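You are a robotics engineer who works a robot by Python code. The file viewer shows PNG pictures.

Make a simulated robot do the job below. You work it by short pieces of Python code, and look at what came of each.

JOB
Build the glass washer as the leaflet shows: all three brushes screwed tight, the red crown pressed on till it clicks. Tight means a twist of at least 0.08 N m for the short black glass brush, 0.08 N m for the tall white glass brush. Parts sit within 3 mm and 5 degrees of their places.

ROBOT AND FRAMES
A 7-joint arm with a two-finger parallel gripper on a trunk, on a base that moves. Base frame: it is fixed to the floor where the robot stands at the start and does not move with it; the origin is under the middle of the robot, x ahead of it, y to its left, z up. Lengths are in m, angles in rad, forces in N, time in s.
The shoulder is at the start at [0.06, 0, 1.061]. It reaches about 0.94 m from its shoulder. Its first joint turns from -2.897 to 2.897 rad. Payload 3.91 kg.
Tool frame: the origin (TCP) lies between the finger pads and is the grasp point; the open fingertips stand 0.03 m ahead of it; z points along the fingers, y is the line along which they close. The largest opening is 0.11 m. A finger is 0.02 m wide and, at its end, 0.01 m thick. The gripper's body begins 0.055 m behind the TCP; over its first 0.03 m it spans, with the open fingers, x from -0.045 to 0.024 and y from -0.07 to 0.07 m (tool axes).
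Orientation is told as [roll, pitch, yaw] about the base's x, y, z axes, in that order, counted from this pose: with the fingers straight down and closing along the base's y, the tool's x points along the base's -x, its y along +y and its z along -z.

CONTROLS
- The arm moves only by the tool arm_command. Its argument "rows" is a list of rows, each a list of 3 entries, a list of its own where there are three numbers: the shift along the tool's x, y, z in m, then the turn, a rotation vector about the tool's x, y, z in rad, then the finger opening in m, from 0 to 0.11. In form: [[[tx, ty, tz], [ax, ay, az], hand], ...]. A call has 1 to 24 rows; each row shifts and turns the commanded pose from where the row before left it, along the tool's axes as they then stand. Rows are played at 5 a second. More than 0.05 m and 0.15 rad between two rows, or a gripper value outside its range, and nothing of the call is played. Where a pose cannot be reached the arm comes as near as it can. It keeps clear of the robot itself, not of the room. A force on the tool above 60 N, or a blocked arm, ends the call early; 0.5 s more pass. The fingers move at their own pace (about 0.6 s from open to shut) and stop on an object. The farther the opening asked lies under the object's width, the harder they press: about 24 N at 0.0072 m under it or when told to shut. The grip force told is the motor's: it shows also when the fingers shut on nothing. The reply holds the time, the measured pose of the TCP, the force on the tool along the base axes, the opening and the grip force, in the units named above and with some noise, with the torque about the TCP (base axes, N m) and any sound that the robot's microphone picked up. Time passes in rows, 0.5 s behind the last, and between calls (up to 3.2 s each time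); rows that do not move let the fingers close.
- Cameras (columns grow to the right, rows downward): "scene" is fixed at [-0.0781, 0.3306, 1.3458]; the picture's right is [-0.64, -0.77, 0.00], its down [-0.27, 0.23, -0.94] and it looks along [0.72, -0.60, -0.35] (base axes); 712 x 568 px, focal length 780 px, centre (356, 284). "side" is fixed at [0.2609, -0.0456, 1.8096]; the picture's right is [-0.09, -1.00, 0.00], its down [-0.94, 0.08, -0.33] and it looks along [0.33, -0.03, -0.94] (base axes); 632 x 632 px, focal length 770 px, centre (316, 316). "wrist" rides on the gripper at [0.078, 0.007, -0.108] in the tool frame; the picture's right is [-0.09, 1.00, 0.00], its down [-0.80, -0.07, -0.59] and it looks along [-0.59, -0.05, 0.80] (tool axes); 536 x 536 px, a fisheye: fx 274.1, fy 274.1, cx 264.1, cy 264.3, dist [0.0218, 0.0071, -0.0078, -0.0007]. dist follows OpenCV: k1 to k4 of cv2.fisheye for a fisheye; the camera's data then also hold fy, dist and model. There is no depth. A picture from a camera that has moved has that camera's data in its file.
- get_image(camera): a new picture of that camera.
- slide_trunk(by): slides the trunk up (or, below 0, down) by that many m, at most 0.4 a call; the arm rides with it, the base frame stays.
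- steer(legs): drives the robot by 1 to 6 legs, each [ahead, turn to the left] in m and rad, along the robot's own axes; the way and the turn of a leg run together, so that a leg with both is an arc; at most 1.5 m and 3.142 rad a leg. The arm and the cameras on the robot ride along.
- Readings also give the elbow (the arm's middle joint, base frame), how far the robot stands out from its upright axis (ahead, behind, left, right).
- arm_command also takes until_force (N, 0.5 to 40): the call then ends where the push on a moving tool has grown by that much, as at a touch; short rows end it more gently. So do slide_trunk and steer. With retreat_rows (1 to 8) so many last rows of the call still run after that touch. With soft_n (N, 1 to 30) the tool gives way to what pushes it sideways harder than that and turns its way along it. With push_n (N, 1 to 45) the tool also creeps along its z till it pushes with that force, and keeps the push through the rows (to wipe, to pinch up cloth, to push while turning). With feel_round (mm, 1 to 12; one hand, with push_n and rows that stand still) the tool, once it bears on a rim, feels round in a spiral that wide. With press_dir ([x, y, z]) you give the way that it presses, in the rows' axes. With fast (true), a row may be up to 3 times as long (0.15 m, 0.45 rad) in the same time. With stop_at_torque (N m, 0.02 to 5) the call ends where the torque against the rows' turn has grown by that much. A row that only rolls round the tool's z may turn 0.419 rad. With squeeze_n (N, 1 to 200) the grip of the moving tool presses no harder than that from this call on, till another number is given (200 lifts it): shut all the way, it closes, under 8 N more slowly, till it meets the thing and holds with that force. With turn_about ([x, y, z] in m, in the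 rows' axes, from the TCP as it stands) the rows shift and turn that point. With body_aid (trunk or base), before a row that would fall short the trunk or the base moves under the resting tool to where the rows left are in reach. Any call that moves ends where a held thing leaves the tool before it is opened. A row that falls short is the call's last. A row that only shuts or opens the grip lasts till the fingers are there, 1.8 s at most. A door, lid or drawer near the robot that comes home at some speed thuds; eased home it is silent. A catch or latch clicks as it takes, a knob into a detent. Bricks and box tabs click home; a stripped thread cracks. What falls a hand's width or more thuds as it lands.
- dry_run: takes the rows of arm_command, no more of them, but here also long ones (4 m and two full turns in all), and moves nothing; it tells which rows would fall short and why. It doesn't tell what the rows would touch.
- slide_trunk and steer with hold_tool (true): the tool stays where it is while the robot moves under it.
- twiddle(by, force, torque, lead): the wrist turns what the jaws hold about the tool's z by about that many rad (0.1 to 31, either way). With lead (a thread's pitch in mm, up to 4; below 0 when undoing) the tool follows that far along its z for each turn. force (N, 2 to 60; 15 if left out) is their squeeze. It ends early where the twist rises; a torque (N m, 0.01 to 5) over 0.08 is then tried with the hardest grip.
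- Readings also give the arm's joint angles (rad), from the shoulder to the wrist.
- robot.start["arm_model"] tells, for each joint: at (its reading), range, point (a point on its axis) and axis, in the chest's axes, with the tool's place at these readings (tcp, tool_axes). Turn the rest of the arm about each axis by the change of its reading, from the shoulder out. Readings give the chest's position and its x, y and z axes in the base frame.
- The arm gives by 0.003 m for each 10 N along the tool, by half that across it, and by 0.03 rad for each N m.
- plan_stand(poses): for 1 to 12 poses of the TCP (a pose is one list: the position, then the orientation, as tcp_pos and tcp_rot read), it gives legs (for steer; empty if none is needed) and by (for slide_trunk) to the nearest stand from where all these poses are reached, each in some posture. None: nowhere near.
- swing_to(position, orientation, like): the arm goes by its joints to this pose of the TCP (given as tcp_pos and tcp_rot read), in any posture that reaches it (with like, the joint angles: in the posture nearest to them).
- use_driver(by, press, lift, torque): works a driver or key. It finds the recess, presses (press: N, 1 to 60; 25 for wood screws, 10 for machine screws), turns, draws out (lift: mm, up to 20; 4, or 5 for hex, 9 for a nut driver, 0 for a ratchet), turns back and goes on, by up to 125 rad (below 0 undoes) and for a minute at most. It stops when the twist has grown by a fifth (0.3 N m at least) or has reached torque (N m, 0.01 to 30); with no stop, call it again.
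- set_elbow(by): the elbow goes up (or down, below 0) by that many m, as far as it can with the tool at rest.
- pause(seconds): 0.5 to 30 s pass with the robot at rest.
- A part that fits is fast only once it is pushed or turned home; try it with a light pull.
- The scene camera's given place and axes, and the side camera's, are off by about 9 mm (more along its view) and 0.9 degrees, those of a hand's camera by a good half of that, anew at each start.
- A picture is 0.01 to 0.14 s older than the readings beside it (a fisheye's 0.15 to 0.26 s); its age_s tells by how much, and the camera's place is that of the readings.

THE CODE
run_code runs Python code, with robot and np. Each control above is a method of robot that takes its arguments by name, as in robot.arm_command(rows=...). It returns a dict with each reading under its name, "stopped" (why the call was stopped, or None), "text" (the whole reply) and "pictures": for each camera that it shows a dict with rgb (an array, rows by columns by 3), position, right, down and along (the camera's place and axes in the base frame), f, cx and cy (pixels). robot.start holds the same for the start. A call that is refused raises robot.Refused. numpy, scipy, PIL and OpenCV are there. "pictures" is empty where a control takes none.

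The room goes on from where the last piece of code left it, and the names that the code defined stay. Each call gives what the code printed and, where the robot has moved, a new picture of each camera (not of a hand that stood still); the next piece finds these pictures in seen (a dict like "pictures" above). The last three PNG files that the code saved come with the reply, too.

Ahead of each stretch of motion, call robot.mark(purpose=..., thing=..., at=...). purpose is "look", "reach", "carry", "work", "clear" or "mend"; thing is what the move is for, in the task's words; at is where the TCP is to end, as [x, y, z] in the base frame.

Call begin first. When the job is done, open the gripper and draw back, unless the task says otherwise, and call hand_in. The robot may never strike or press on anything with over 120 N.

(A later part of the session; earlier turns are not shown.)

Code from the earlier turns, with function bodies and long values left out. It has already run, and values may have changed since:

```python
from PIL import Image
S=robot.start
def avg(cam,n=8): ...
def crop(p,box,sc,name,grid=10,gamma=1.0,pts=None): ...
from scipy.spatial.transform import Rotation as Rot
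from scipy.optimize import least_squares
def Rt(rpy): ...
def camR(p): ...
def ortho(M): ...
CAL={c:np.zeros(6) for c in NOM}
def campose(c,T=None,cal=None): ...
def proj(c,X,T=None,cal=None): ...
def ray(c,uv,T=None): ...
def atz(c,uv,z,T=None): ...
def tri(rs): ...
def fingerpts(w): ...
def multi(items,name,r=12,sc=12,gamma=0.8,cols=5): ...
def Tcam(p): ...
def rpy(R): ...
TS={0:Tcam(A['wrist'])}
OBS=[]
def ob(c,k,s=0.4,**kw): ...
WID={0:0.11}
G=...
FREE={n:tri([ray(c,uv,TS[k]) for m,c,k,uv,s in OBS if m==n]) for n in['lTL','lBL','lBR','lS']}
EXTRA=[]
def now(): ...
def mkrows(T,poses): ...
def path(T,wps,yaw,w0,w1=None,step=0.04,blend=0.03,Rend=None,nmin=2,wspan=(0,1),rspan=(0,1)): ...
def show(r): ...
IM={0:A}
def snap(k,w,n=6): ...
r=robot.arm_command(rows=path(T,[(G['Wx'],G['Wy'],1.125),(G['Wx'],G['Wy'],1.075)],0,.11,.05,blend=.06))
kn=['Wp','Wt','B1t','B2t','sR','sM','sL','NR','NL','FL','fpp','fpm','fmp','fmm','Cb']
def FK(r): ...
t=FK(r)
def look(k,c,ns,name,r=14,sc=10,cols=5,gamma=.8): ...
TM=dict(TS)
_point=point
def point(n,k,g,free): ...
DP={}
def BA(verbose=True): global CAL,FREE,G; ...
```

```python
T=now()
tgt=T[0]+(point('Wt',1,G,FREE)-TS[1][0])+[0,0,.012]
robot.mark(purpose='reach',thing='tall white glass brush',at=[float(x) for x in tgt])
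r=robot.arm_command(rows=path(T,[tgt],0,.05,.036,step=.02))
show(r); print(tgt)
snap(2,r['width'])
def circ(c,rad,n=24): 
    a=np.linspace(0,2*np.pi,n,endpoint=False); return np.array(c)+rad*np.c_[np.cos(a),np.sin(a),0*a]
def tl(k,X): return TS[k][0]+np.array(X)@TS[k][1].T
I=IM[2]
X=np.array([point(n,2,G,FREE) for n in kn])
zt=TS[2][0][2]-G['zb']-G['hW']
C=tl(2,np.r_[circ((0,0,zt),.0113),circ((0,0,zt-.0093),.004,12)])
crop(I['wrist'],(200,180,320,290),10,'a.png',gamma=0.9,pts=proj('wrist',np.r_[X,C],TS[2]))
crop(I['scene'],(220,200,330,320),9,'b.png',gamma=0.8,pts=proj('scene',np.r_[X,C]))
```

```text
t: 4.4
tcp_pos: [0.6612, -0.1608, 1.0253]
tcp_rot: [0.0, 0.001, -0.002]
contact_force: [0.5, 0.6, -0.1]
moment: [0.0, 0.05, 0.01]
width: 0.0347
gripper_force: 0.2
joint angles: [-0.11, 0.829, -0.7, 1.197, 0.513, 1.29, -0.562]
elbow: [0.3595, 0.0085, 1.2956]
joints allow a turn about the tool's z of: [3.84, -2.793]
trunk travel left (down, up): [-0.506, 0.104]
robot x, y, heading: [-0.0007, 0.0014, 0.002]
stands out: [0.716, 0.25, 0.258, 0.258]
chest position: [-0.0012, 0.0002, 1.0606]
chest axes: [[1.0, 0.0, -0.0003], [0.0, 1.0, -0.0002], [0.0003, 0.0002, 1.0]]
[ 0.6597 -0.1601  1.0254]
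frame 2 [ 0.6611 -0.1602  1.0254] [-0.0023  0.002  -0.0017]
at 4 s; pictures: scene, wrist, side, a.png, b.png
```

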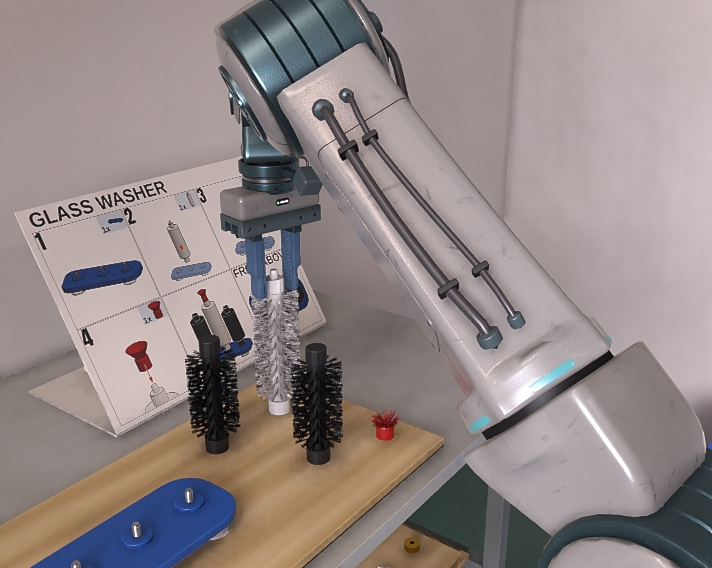

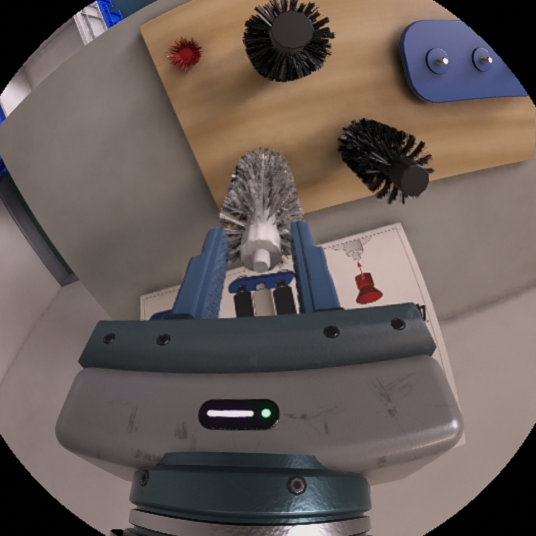

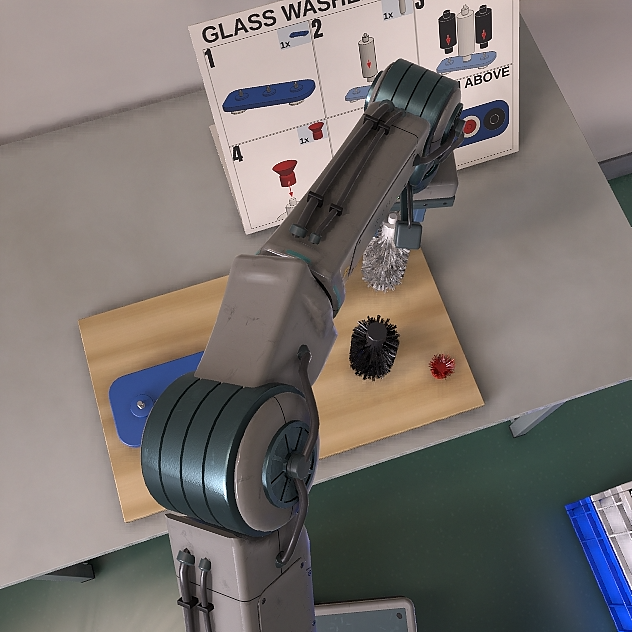

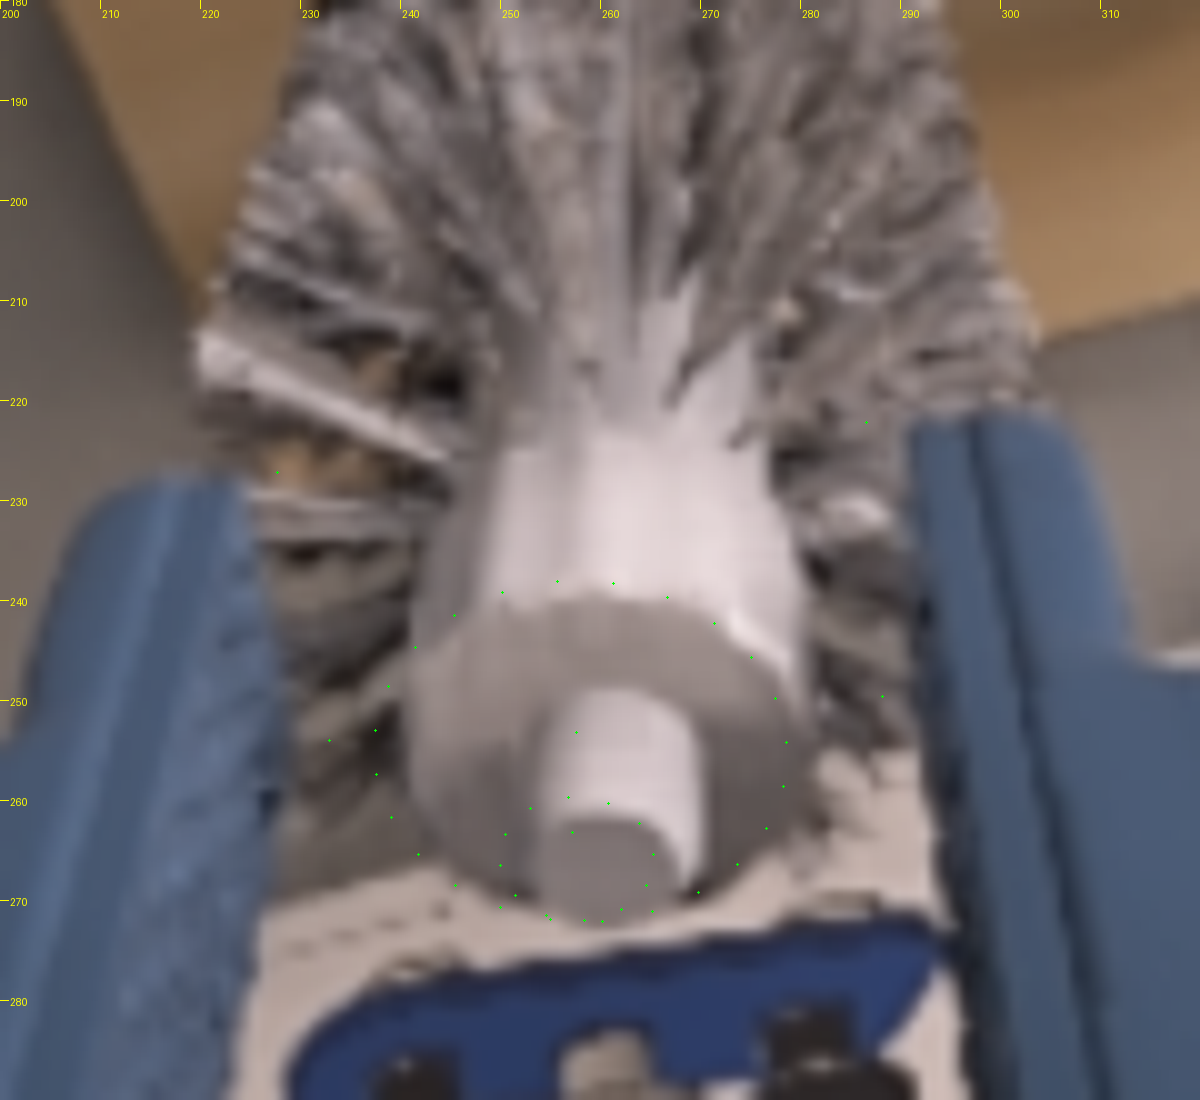

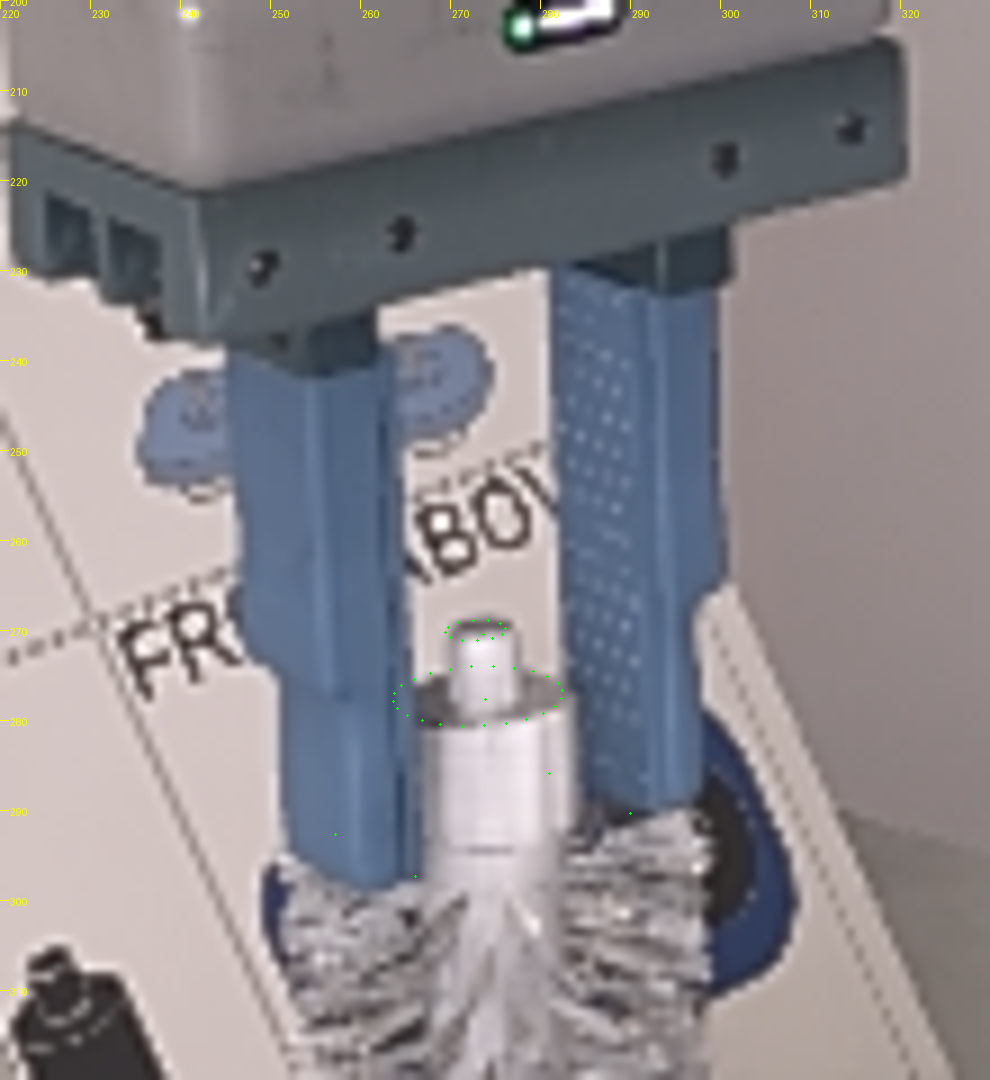

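```python
r=robot.pause(seconds=0.5); print(r['tcp_pos'],r['tcp_rot'],r['width'],r['contact_force'],r['joint angles']); t=FK(r); print('FK',t[0],rpy(t[1]))
snap(2,r['width'])
I=IM[2]
X=np.array([point(n,2,G,FREE) for n in kn])
C=tl(2,np.r_[circ((0,0,zt),.0113),circ((0,0,zt-.0093),.004,12)])
crop(I['wrist'],(200,180,320,290),10,'a.png',gamma=0.9,pts=proj('wrist',np.r_[X,C],TS[2]))
look(2,'wrist',['B1t','B2t','Ct','sR','sM','NR','lBL','lBR'],'b.png',r=25,sc=7,cols=4)
```

```text
[0.6608, -0.1612, 1.0254] [0.002, 0.0, -0.002] 0.0347 [-0.5, -0.6, -0.6] [-0.108, 0.827, -0.698, 1.199, 0.515, 1.288, -0.564]
FK [ 0.6601 -0.1611  1.0254] [ 0.0002  0.0003 -0.0015]
frame 2 [ 0.661  -0.1619  1.0257] [ 0.0004 -0.0007  0.0013]
B1t [414.5 177.8] box 390 153
B2t [291.6  26.3] box 267 1
Ct [186.1  52.1] box 161 27
sR [444.9  59.3] box 420 34
sM [489.5  58.5] box 465 34
NR [138.7  24.8] box 114 0
lBL [400.4 220.6] box 375 196
lBR [139.8 295.3] box 115 270
at 5 s; pictures: scene, wrist, side, a.png, b.png
```

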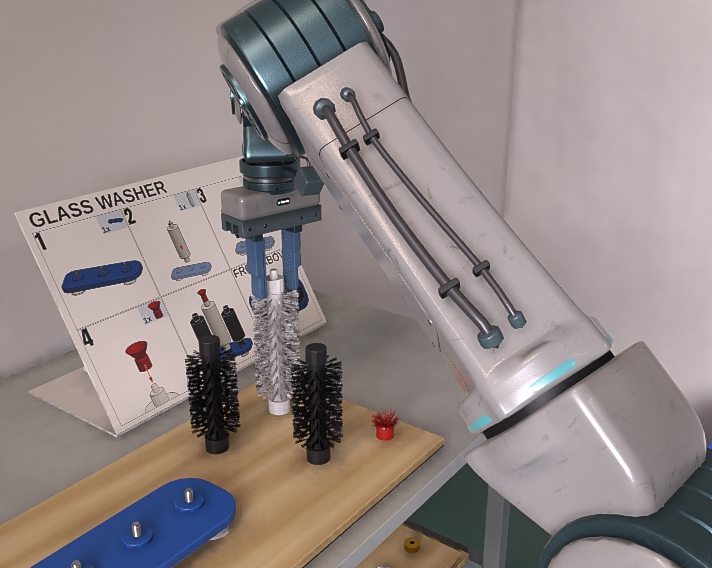

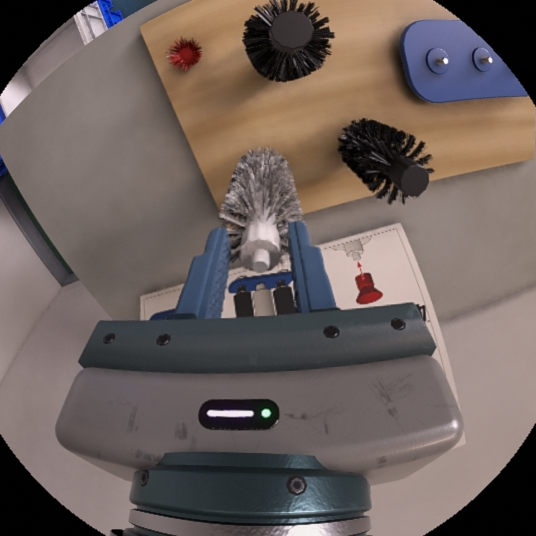

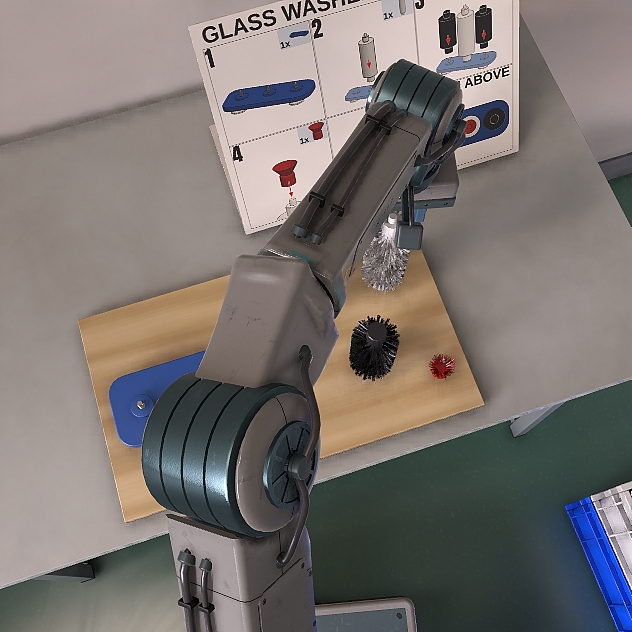

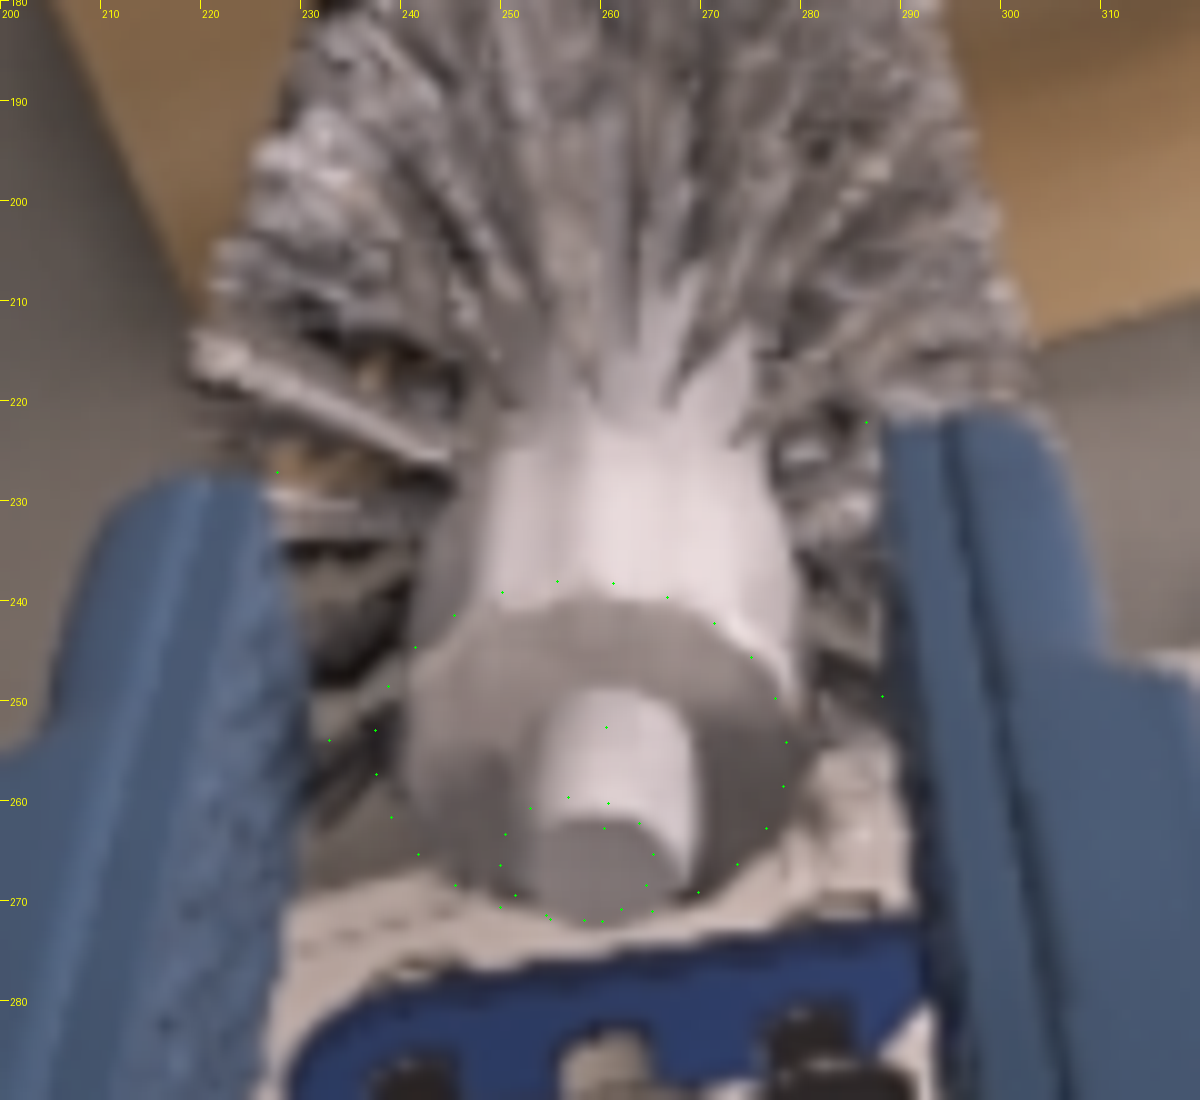

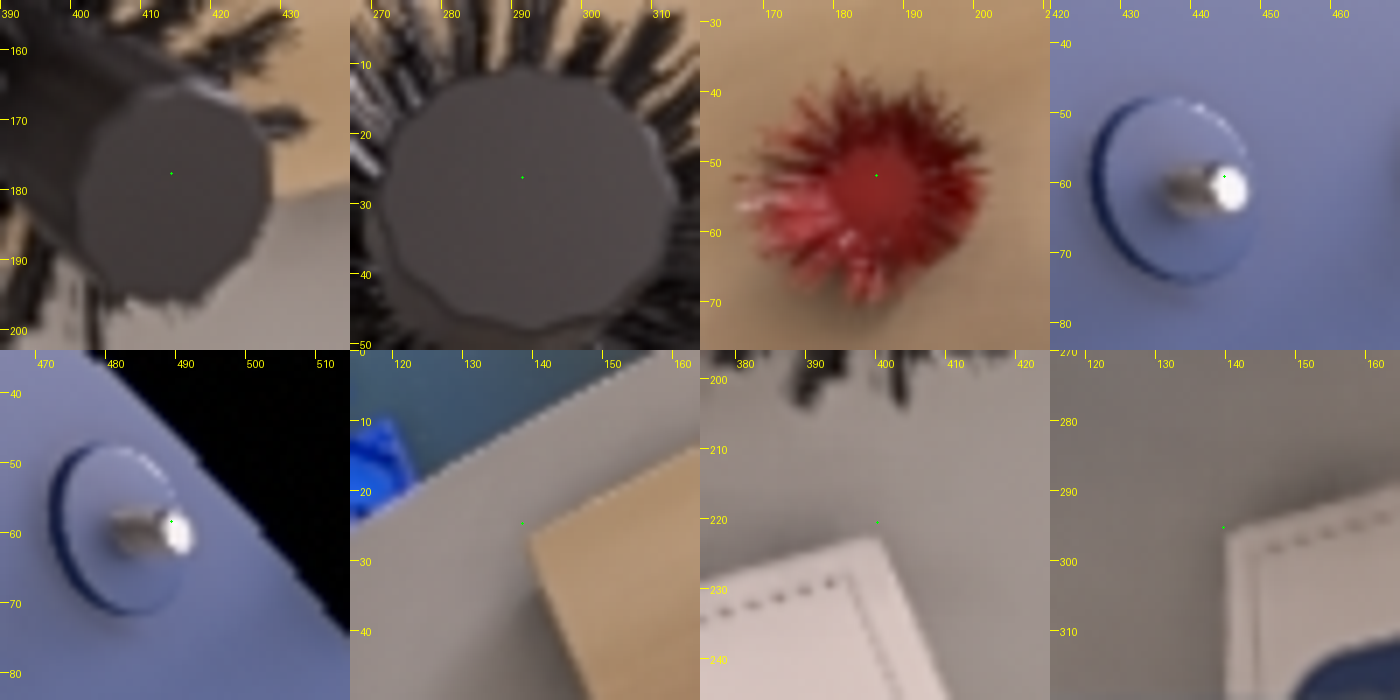

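```python
def meas(r):
    ts=[(np.array(r['tcp_pos']),Rt(r['tcp_rot'])),now(),FK(r)]
    return np.mean([t[0] for t in ts[:2]],0),ortho(np.mean([t[1] for t in ts],0))
CMD=(np.array([0.6609,-0.1611,1.0254]),Rt([0,0.0005,-0.001]))
TS[2]=CMD; WID[2]=.036
TM[1]=(np.array([0.658,-0.1592,1.0748]),Rt([.0027,-.001,0]))
ob('wrist',2,0.45,Wt=(260.8,256),Wp=(260.5,267.0),B1t=(414.9,180.1),B2t=(292.4,29.3),Ct=(186,54.1),sR=(445.6,60.9),bR=(438.6,60.7),sM=(490.3,60.0),bM=(482.6,59.6),NR=(139.4,27.1),lBL=(400.4,222.6),lBR=(140,296.3))
ob('wrist',2,0.7,fpp=(288,222.3),fpm=(226.3,227.5),fmm=(231,254))
from scipy import ndimage as ndi
def screws(k,add=True,ns=('g1','g2','g3','g4')):
    g=IM[k]['scene']['rgb'][:,:,1:].mean(2); L=ndi.gaussian_laplace(g,1.8)
    for n in ns:
        uv=proj('scene',point(n,k,G,FREE))
        d=np.arange(-3,3.01,.05); U,V=np.meshgrid(uv[0]+d,uv[1]+d)
        v=ndi.map_coordinates(L,[V-.5,U-.5],order=3); i=np.argmax(v); q=(U.flat[i],V.flat[i])
        print(n,np.round(q,1),np.round(np.array(q)-uv,2),round(v.flat[i],1))
        if add: ob('scene',k,.35,**{n:q})
screws(2)
BA()
print('white top in tool',TS[2][1].T@(point('Wt',2,G,FREE)-TS[2][0]), 'world offset',point('Wt',2,G,FREE)-TS[2][0])
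```

```text
g1 [250.2 229.6] [1.3  0.15] 6.8
g2 [266.  226.2] [1.65 0.25] 5.1
g3 [301.8 217.8] [ 1.5 -0.1] 3.7
g4 [315.9 214.3] [ 1.5  -0.45] 3.2
zb=0.8302(1.2) hs=0.0373(0.6) hboss=0.0234(0.6) hB=0.1428(0.6) hW=0.1830(0.8) hWp=0.1927(0.8) hC=0.0164(2.4) Mx=0.5237(0.8) My=0.0983(0.9) ang=-1.3397(3.0) sp=0.0656(0.2) B1x=0.6355(0.6) B1y=-0.0542(0.6) B2x=0.5420(0.6) B2y=-0.1322(0.5) Wx=0.6608(0.7) Wy=-0.1602(0.5) Cx=0.5275(0.7) Cy=-0.2228(0.8) NRx=0.4789(0.8) NRy=-0.2741(0.7) NLx=0.3692(1.2) NLy=0.1902(1.3) FLx=0.6397(1.2) FLy=0.2537(1.4) fw=0.0096(0.2) fz=0.0300(0.7) gx=0.0228(0.4) gz=-0.0628(0.8) gy1=0.0457(0.2) gy2=0.0251(0.2)
{'scene': array([-0.0009, -0.0027,  0.0036, -0.0101,  0.0067,  0.0025]), 'side': array([ 0.001 , -0.0025,  0.0064,  0.0075, -0.0109, -0.0029]), 'wrist': array([ 0.0043, -0.0031, -0.0071,  0.001 , -0.0044,  0.0028])}
{0: array([ 0.0006,  0.0002, -0.0003, -0.0004, -0.0004, -0.    ]), 1: array([-0.0001,  0.0004,  0.0005,  0.0005,  0.0006, -0.0002]), 2: array([-0.0006, -0.0007, -0.0002, -0.0011, -0.0002,  0.0005])}
rms 0.6679981206671709
fmm wrist 0 [ 0.4385 -1.2977]
fpp scene 1 [ 0.8648 -1.4485]
white top in tool [-0.0005  0.0016  0.012 ] world offset [ 0.0005  0.0016 -0.012 ]
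at 5 s; pictures: none, as the robot has not moved
```

```python
def play(rows,**kw):
    global CMD,r
    r=robot.arm_command(rows=rows,**kw)
    p,R=CMD
    for t,a,w in rows: p=p+R@np.array(t); R=R@Rot.from_rotvec(a).as_matrix()
    CMD=(p,R); rep(r); return r
def rep(r):
    skip=('elbow','trunk','robot x','stands','chest')
    print(' | '.join(l for l in r['text'].split('\n') if not l.startswith(skip)))
    m=meas(r); print('   stopped',r['stopped'],'CMD',CMD[0],rpy(CMD[1]),'meas',m[0],rpy(m[1]),'FK',FK(r)[0])
Z=[0,0,0]
def still(w,n=1): return [[Z,Z,w]]*n
play(mkrows(CMD,[(CMD[0]+[.0005,.0015,0],CMD[1],.032)])+still(.028)+still(0,2))
snap(3,r['width'])
I=IM[3]
C=tl(3,np.r_[circ((0,0,.012),.0113),circ((0,0,.012-.0097),.0038,12)])
crop(I['wrist'],(200,180,320,290),8,'a.png',gamma=0.9,pts=proj('wrist',C,TS[3]))
multi([(IM[2]['scene'],(279,405)),(IM[3]['scene'],(279,405))],'b.png',r=20,sc=12,cols=2)
```

```text
t: 5.8 | tcp_pos: [0.6623, -0.1594, 1.0249] | tcp_rot: [0.002, 0.001, -0.002] | contact_force: [0.7, 0.2, 0.4] | mean force: [0.08, 0.07, -0.07] | moment: [0.02, -0.01, -0.03] | width: 0.0227 | gripper_force: 23.8 | joint angles: [-0.112, 0.827, -0.698, 1.201, 0.515, 1.288, -0.56] | joints allow a turn about the tool's z of: [3.84, -2.793]
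   stopped None CMD [ 0.6614 -0.1596  1.0254] [ 0.      0.0005 -0.001 ] meas [ 0.6617 -0.1597  1.0251] [ 0.0007  0.0007 -0.0017] FK [ 0.6602 -0.1587  1.0248]
frame 3 [ 0.6611 -0.16    1.0253] [-0.0009 -0.0008 -0.0008]
at 6 s; pictures: scene, wrist, side, a.png, b.png
```

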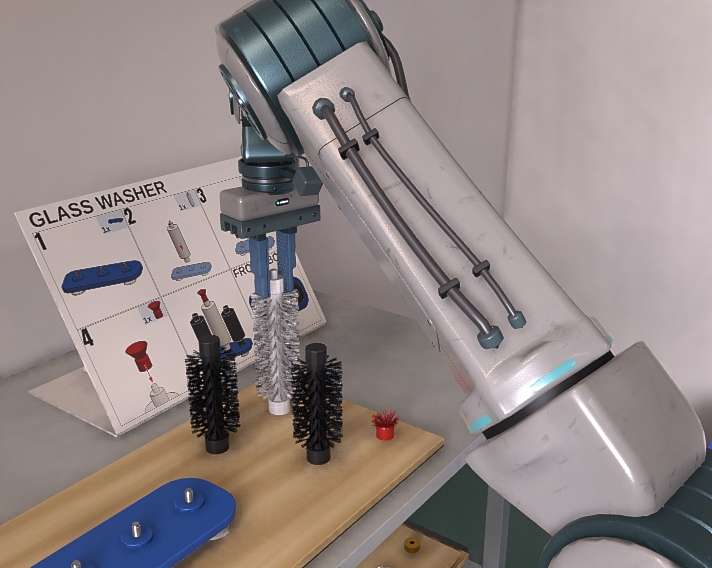

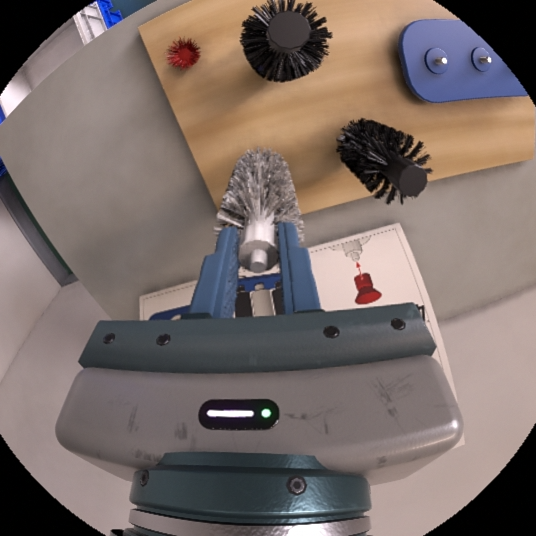

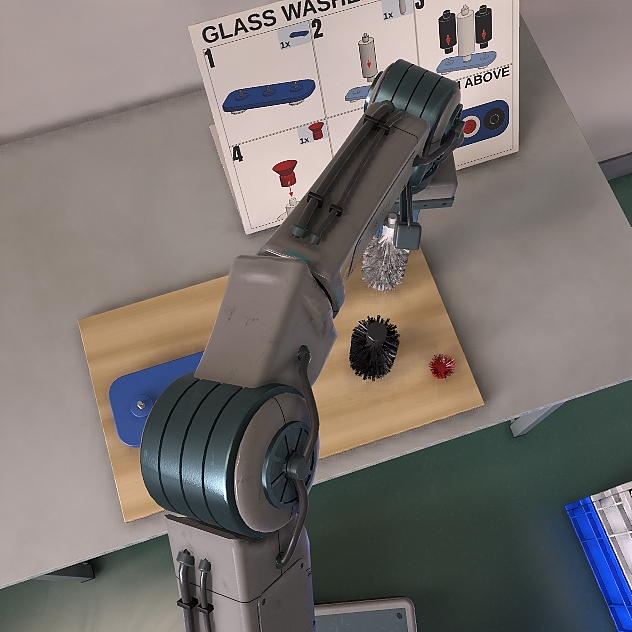

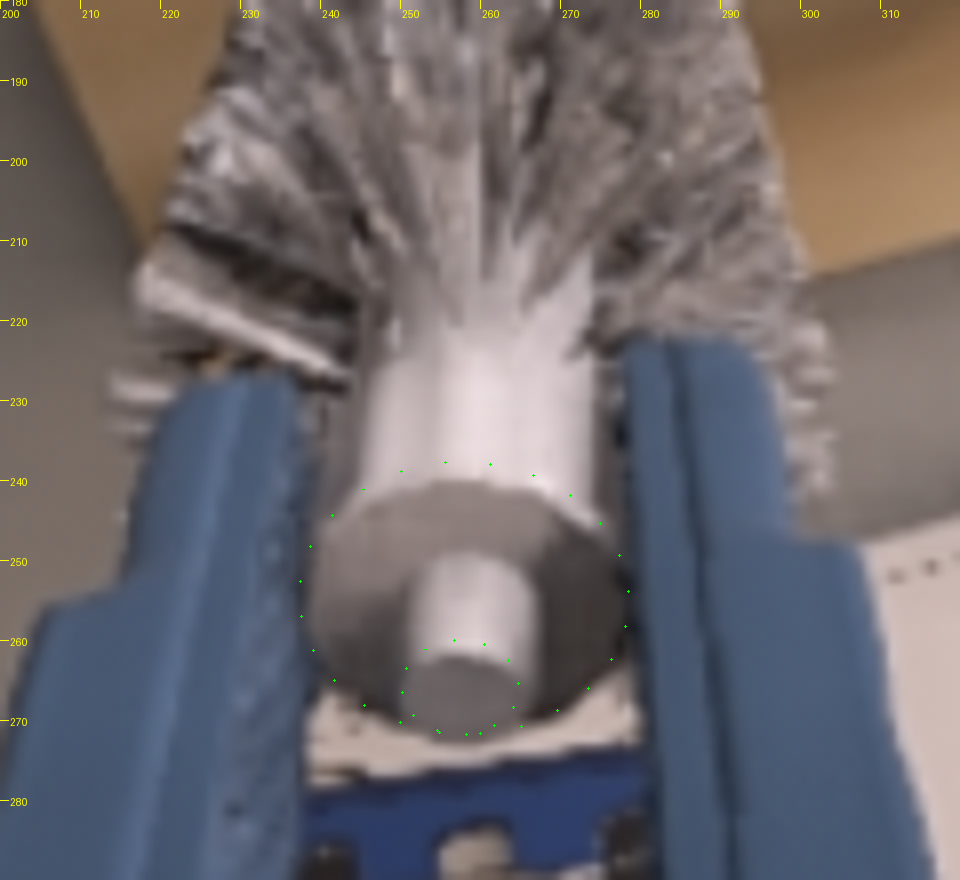

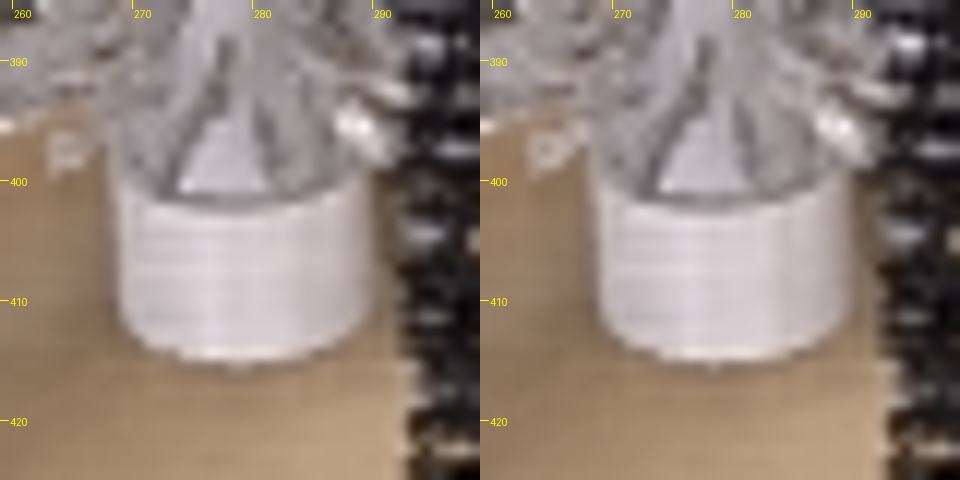

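```python
LW=0.012+G['hW']
OFF=CMD[0]-np.array([G['Wx'],G['Wy'],G['zb']+LW]); print(OFF)
tgt=point('sM',0,G,FREE)+[0,0,LW+.008]
robot.mark(purpose='carry',thing='tall white glass brush',at=[float(x) for x in tgt-[0,0,.01]])
rows=path(CMD,[(CMD[0][0],CMD[0][1],1.205),(tgt[0],tgt[1],1.195),tgt],0,0,step=.036,blend=.06); print(len(rows))
play(rows)
r=robot.pause(seconds=.5); rep(r)
snap(4,r['width']); TS[4]=meas(r)
I=IM[4]
C=np.r_[tl(4,circ((0,0,LW),.0132)),circ(point('bM',0,G,FREE),.0145),[point('sM',0,G,FREE)]]
crop(I['scene'],(90,470,190,560),10,'a.png',gamma=0.9,pts=proj('scene',C))
look(4,'wrist',['B1t','B2t','Ct','sR','sL','NR','FL','lBL'],'b.png',r=25,sc=7,cols=4)
```

```text
[0.0006 0.0006 0.0002]
21
t: 7.1 | tcp_pos: [0.66, -0.158, 1.0976] | tcp_rot: [0.0, -0.002, -0.002] | contact_force: [-0.4, -1.0, 0.0] | moment: [-0.03, -0.01, -0.02] | width: 0.0002 | gripper_force: 18.4 | joint angles: [-0.091, 0.773, -0.705, 1.073, 0.473, 1.443, -0.518] | joints allow a turn about the tool's z of: [3.84, -2.793] | stopped in row 5: the held thing left the tool; the commanded pose is now the measured one
   stopped stopped in row 5: the held thing left the tool; the commanded pose is now the measured one CMD [0.5237 0.0983 1.0705] [ 0.  0. -0.] meas [ 0.6604 -0.159   1.0974] [-0.0013 -0.0017 -0.0018] FK [ 0.6591 -0.1585  1.097 ]
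t: 7.6 | tcp_pos: [0.6602, -0.1581, 1.0976] | tcp_rot: [0.002, 0.0, -0.002] | contact_force: [0.4, -0.3, -0.2] | mean force: [0.14, -0.36, -0.01] | moment: [-0.04, -0.02, 0.01] | width: 0.0002 | gripper_force: 18.3 | joint angles: [-0.089, 0.775, -0.703, 1.072, 0.473, 1.445, -0.518]
   stopped None CMD [0.5237 0.0983 1.0705] [ 0.  0. -0.] meas [ 0.6606 -0.159   1.0974] [ 0.0004  0.0007 -0.0017] FK [ 0.6593 -0.1585  1.0957]
frame 4 [ 0.6611 -0.16    1.0972] [-0.0012  0.0002 -0.0007]
B1t [374.7 153.2] box 350 128
B2t [280.   47.1] box 255 22
Ct [199.2  60.5] box 174 36
sR [410.8  61.7] box 386 37
sL [487.1  58. ] box 462 33
NR [159.3  36.4] box 134 11
FL [503.5 144.3] box 479 119
lBL [380.6 200.9] box 356 176
at 8 s; pictures: scene, wrist, side, a.png, b.png
```

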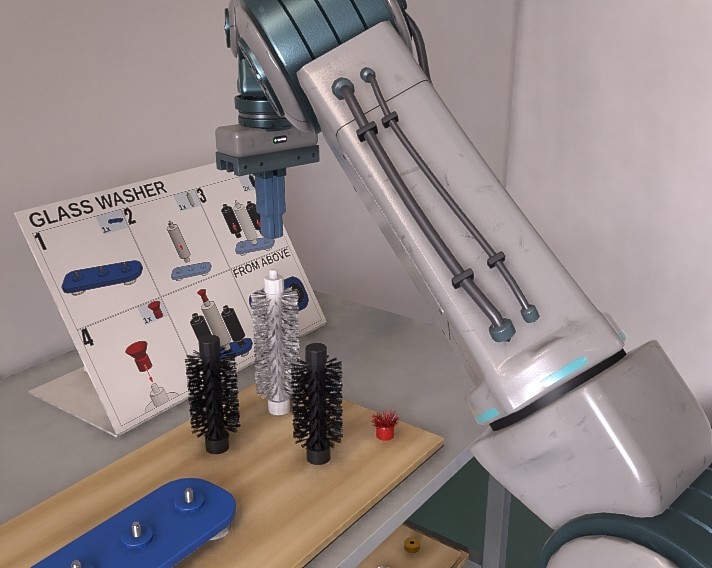

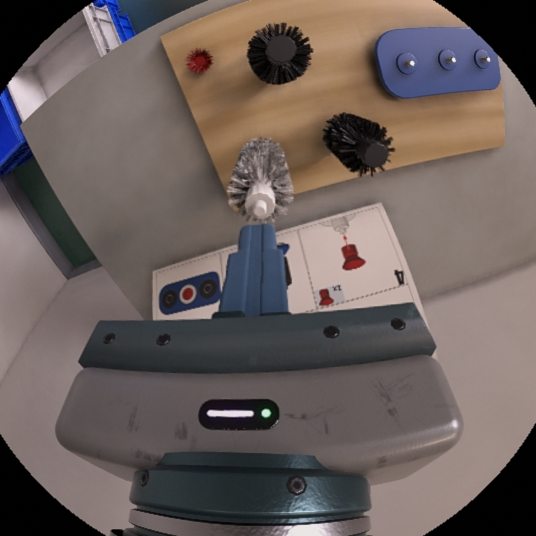

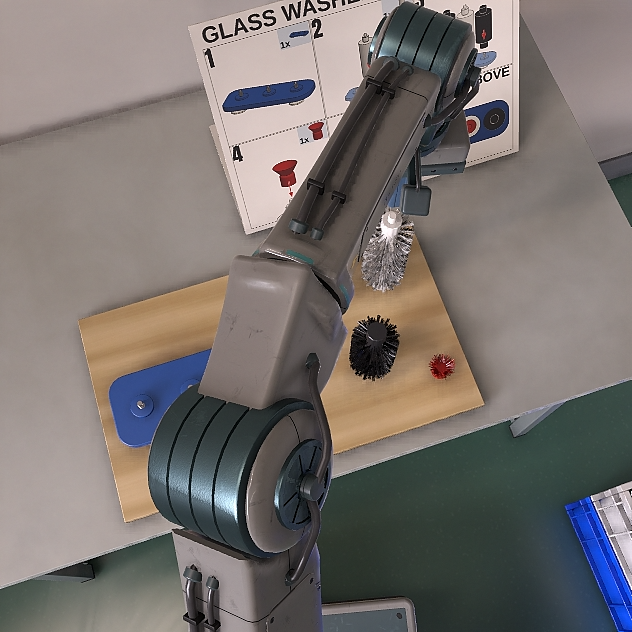

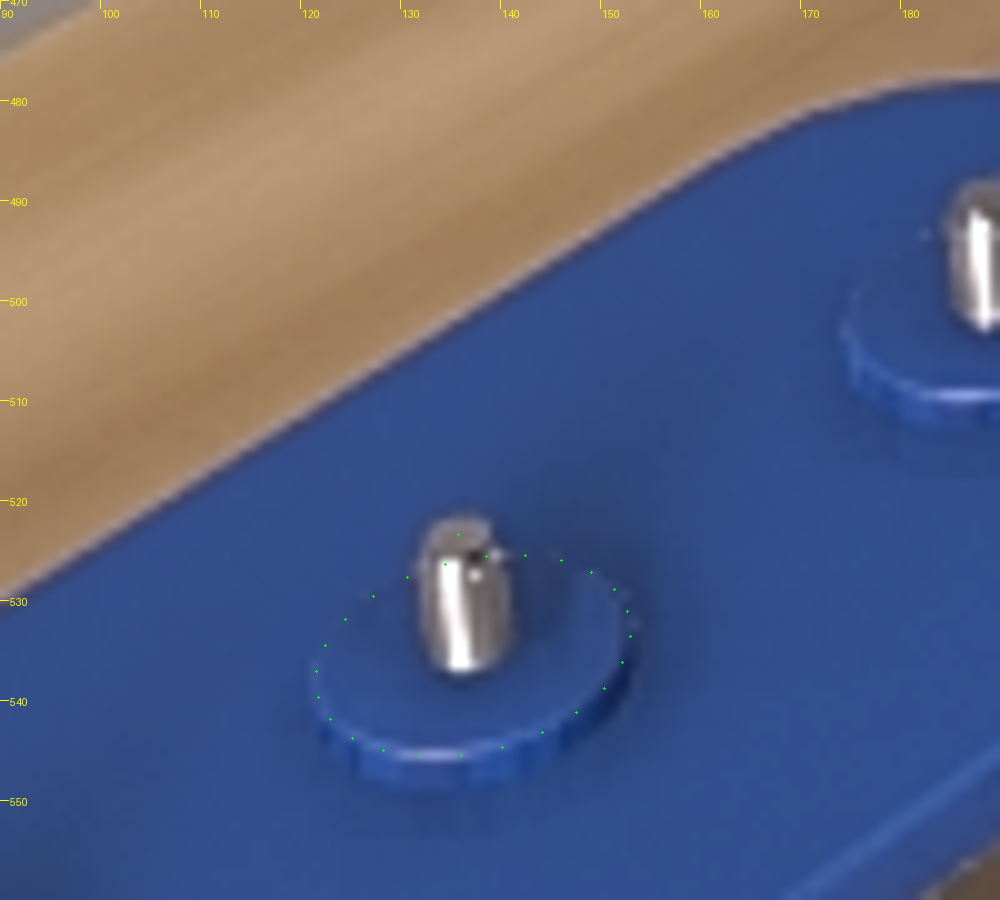

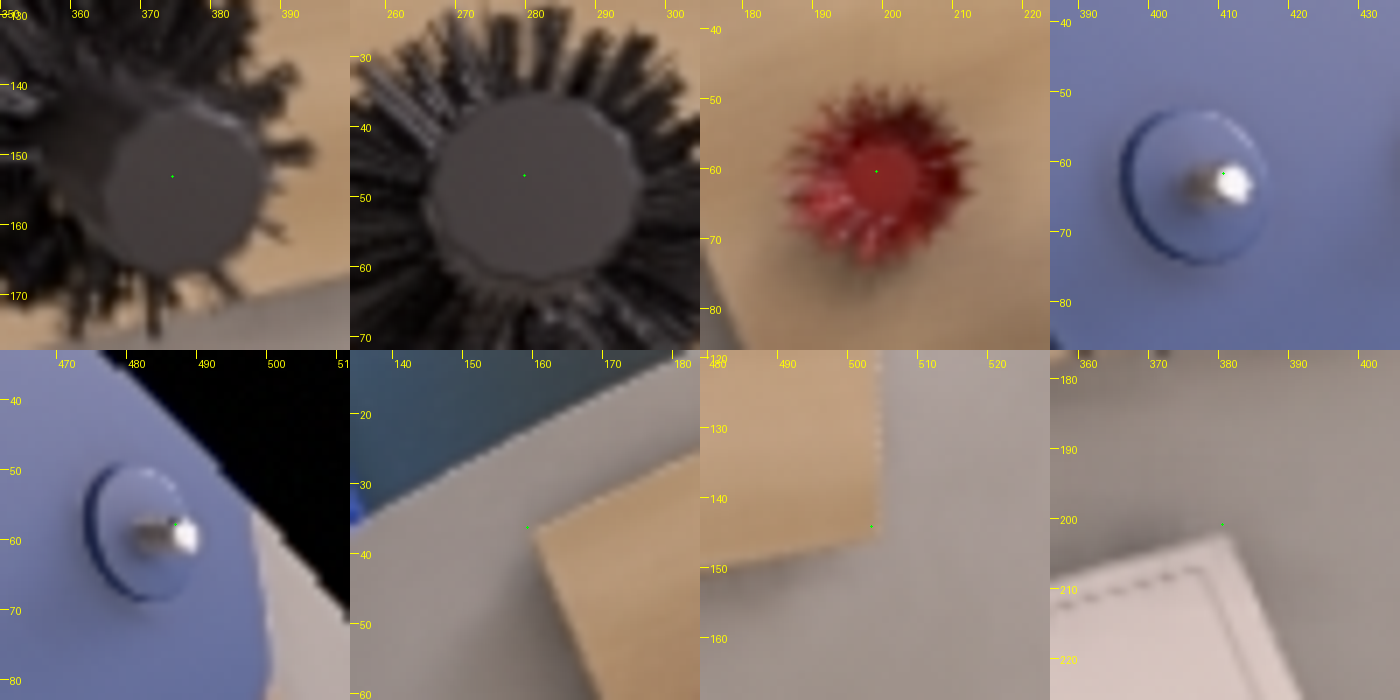

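```python
CMD=meas(r)
print(rows[:5])
def side_by(ks,c,box,sc,name,gamma=.8):
    ims=[]
    for k in ks:
        crop(IM[k][c],box,sc,'t.bmp',gamma=gamma); ims.append(Image.open('t.bmp').copy())
    o=Image.new('RGB',(ims[0].width*len(ims),ims[0].height))
    for i,m in enumerate(ims): o.paste(m,(m.width*i,0))
    o.save(name)
side_by([1,3,4],'scene',(243,255,308,425),7,'a.png')
side_by([1,3,4],'side',(355,195,425,300),7,'b.png')
side_by([1,4],'wrist',(215,130,305,245),8,'c.png')
```

```text
[[[1.7018975972807732e-06, -1.8019542472686082e-25, -0.0034037949109119426], [1.5436190476189974e-09, -3.087237837968225e-06, -6.174476061841296e-06], 0.0], [[5.004041116116443e-06, 1.544866700160598e-11, -0.010070259983909927], [4.566857142857151e-09, -9.13371352457136e-06, -1.8267428190857184e-05], 0.0], [[8.164029380096206e-06, 9.977221830182148e-11, -0.01673714514111645], [7.5902857142857e-09, -1.518057016352378e-05, -3.0361142224618932e-05], 0.0], [[1.106084231542609e-05, 3.030839457447324e-10, -0.02340431043309915], [1.0613841269841282e-08, -2.122768077070893e-05, -4.2455364194878214e-05], 0.0], [[1.357307098247512e-05, 6.6004769373936e-10, -0.030070775874333378], [1.3637079365079337e-08, -2.727415645731212e-05, -5.4548316323894155e-05], 0.0]]
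at 8 s; pictures: a.png, b.png, c.png
```

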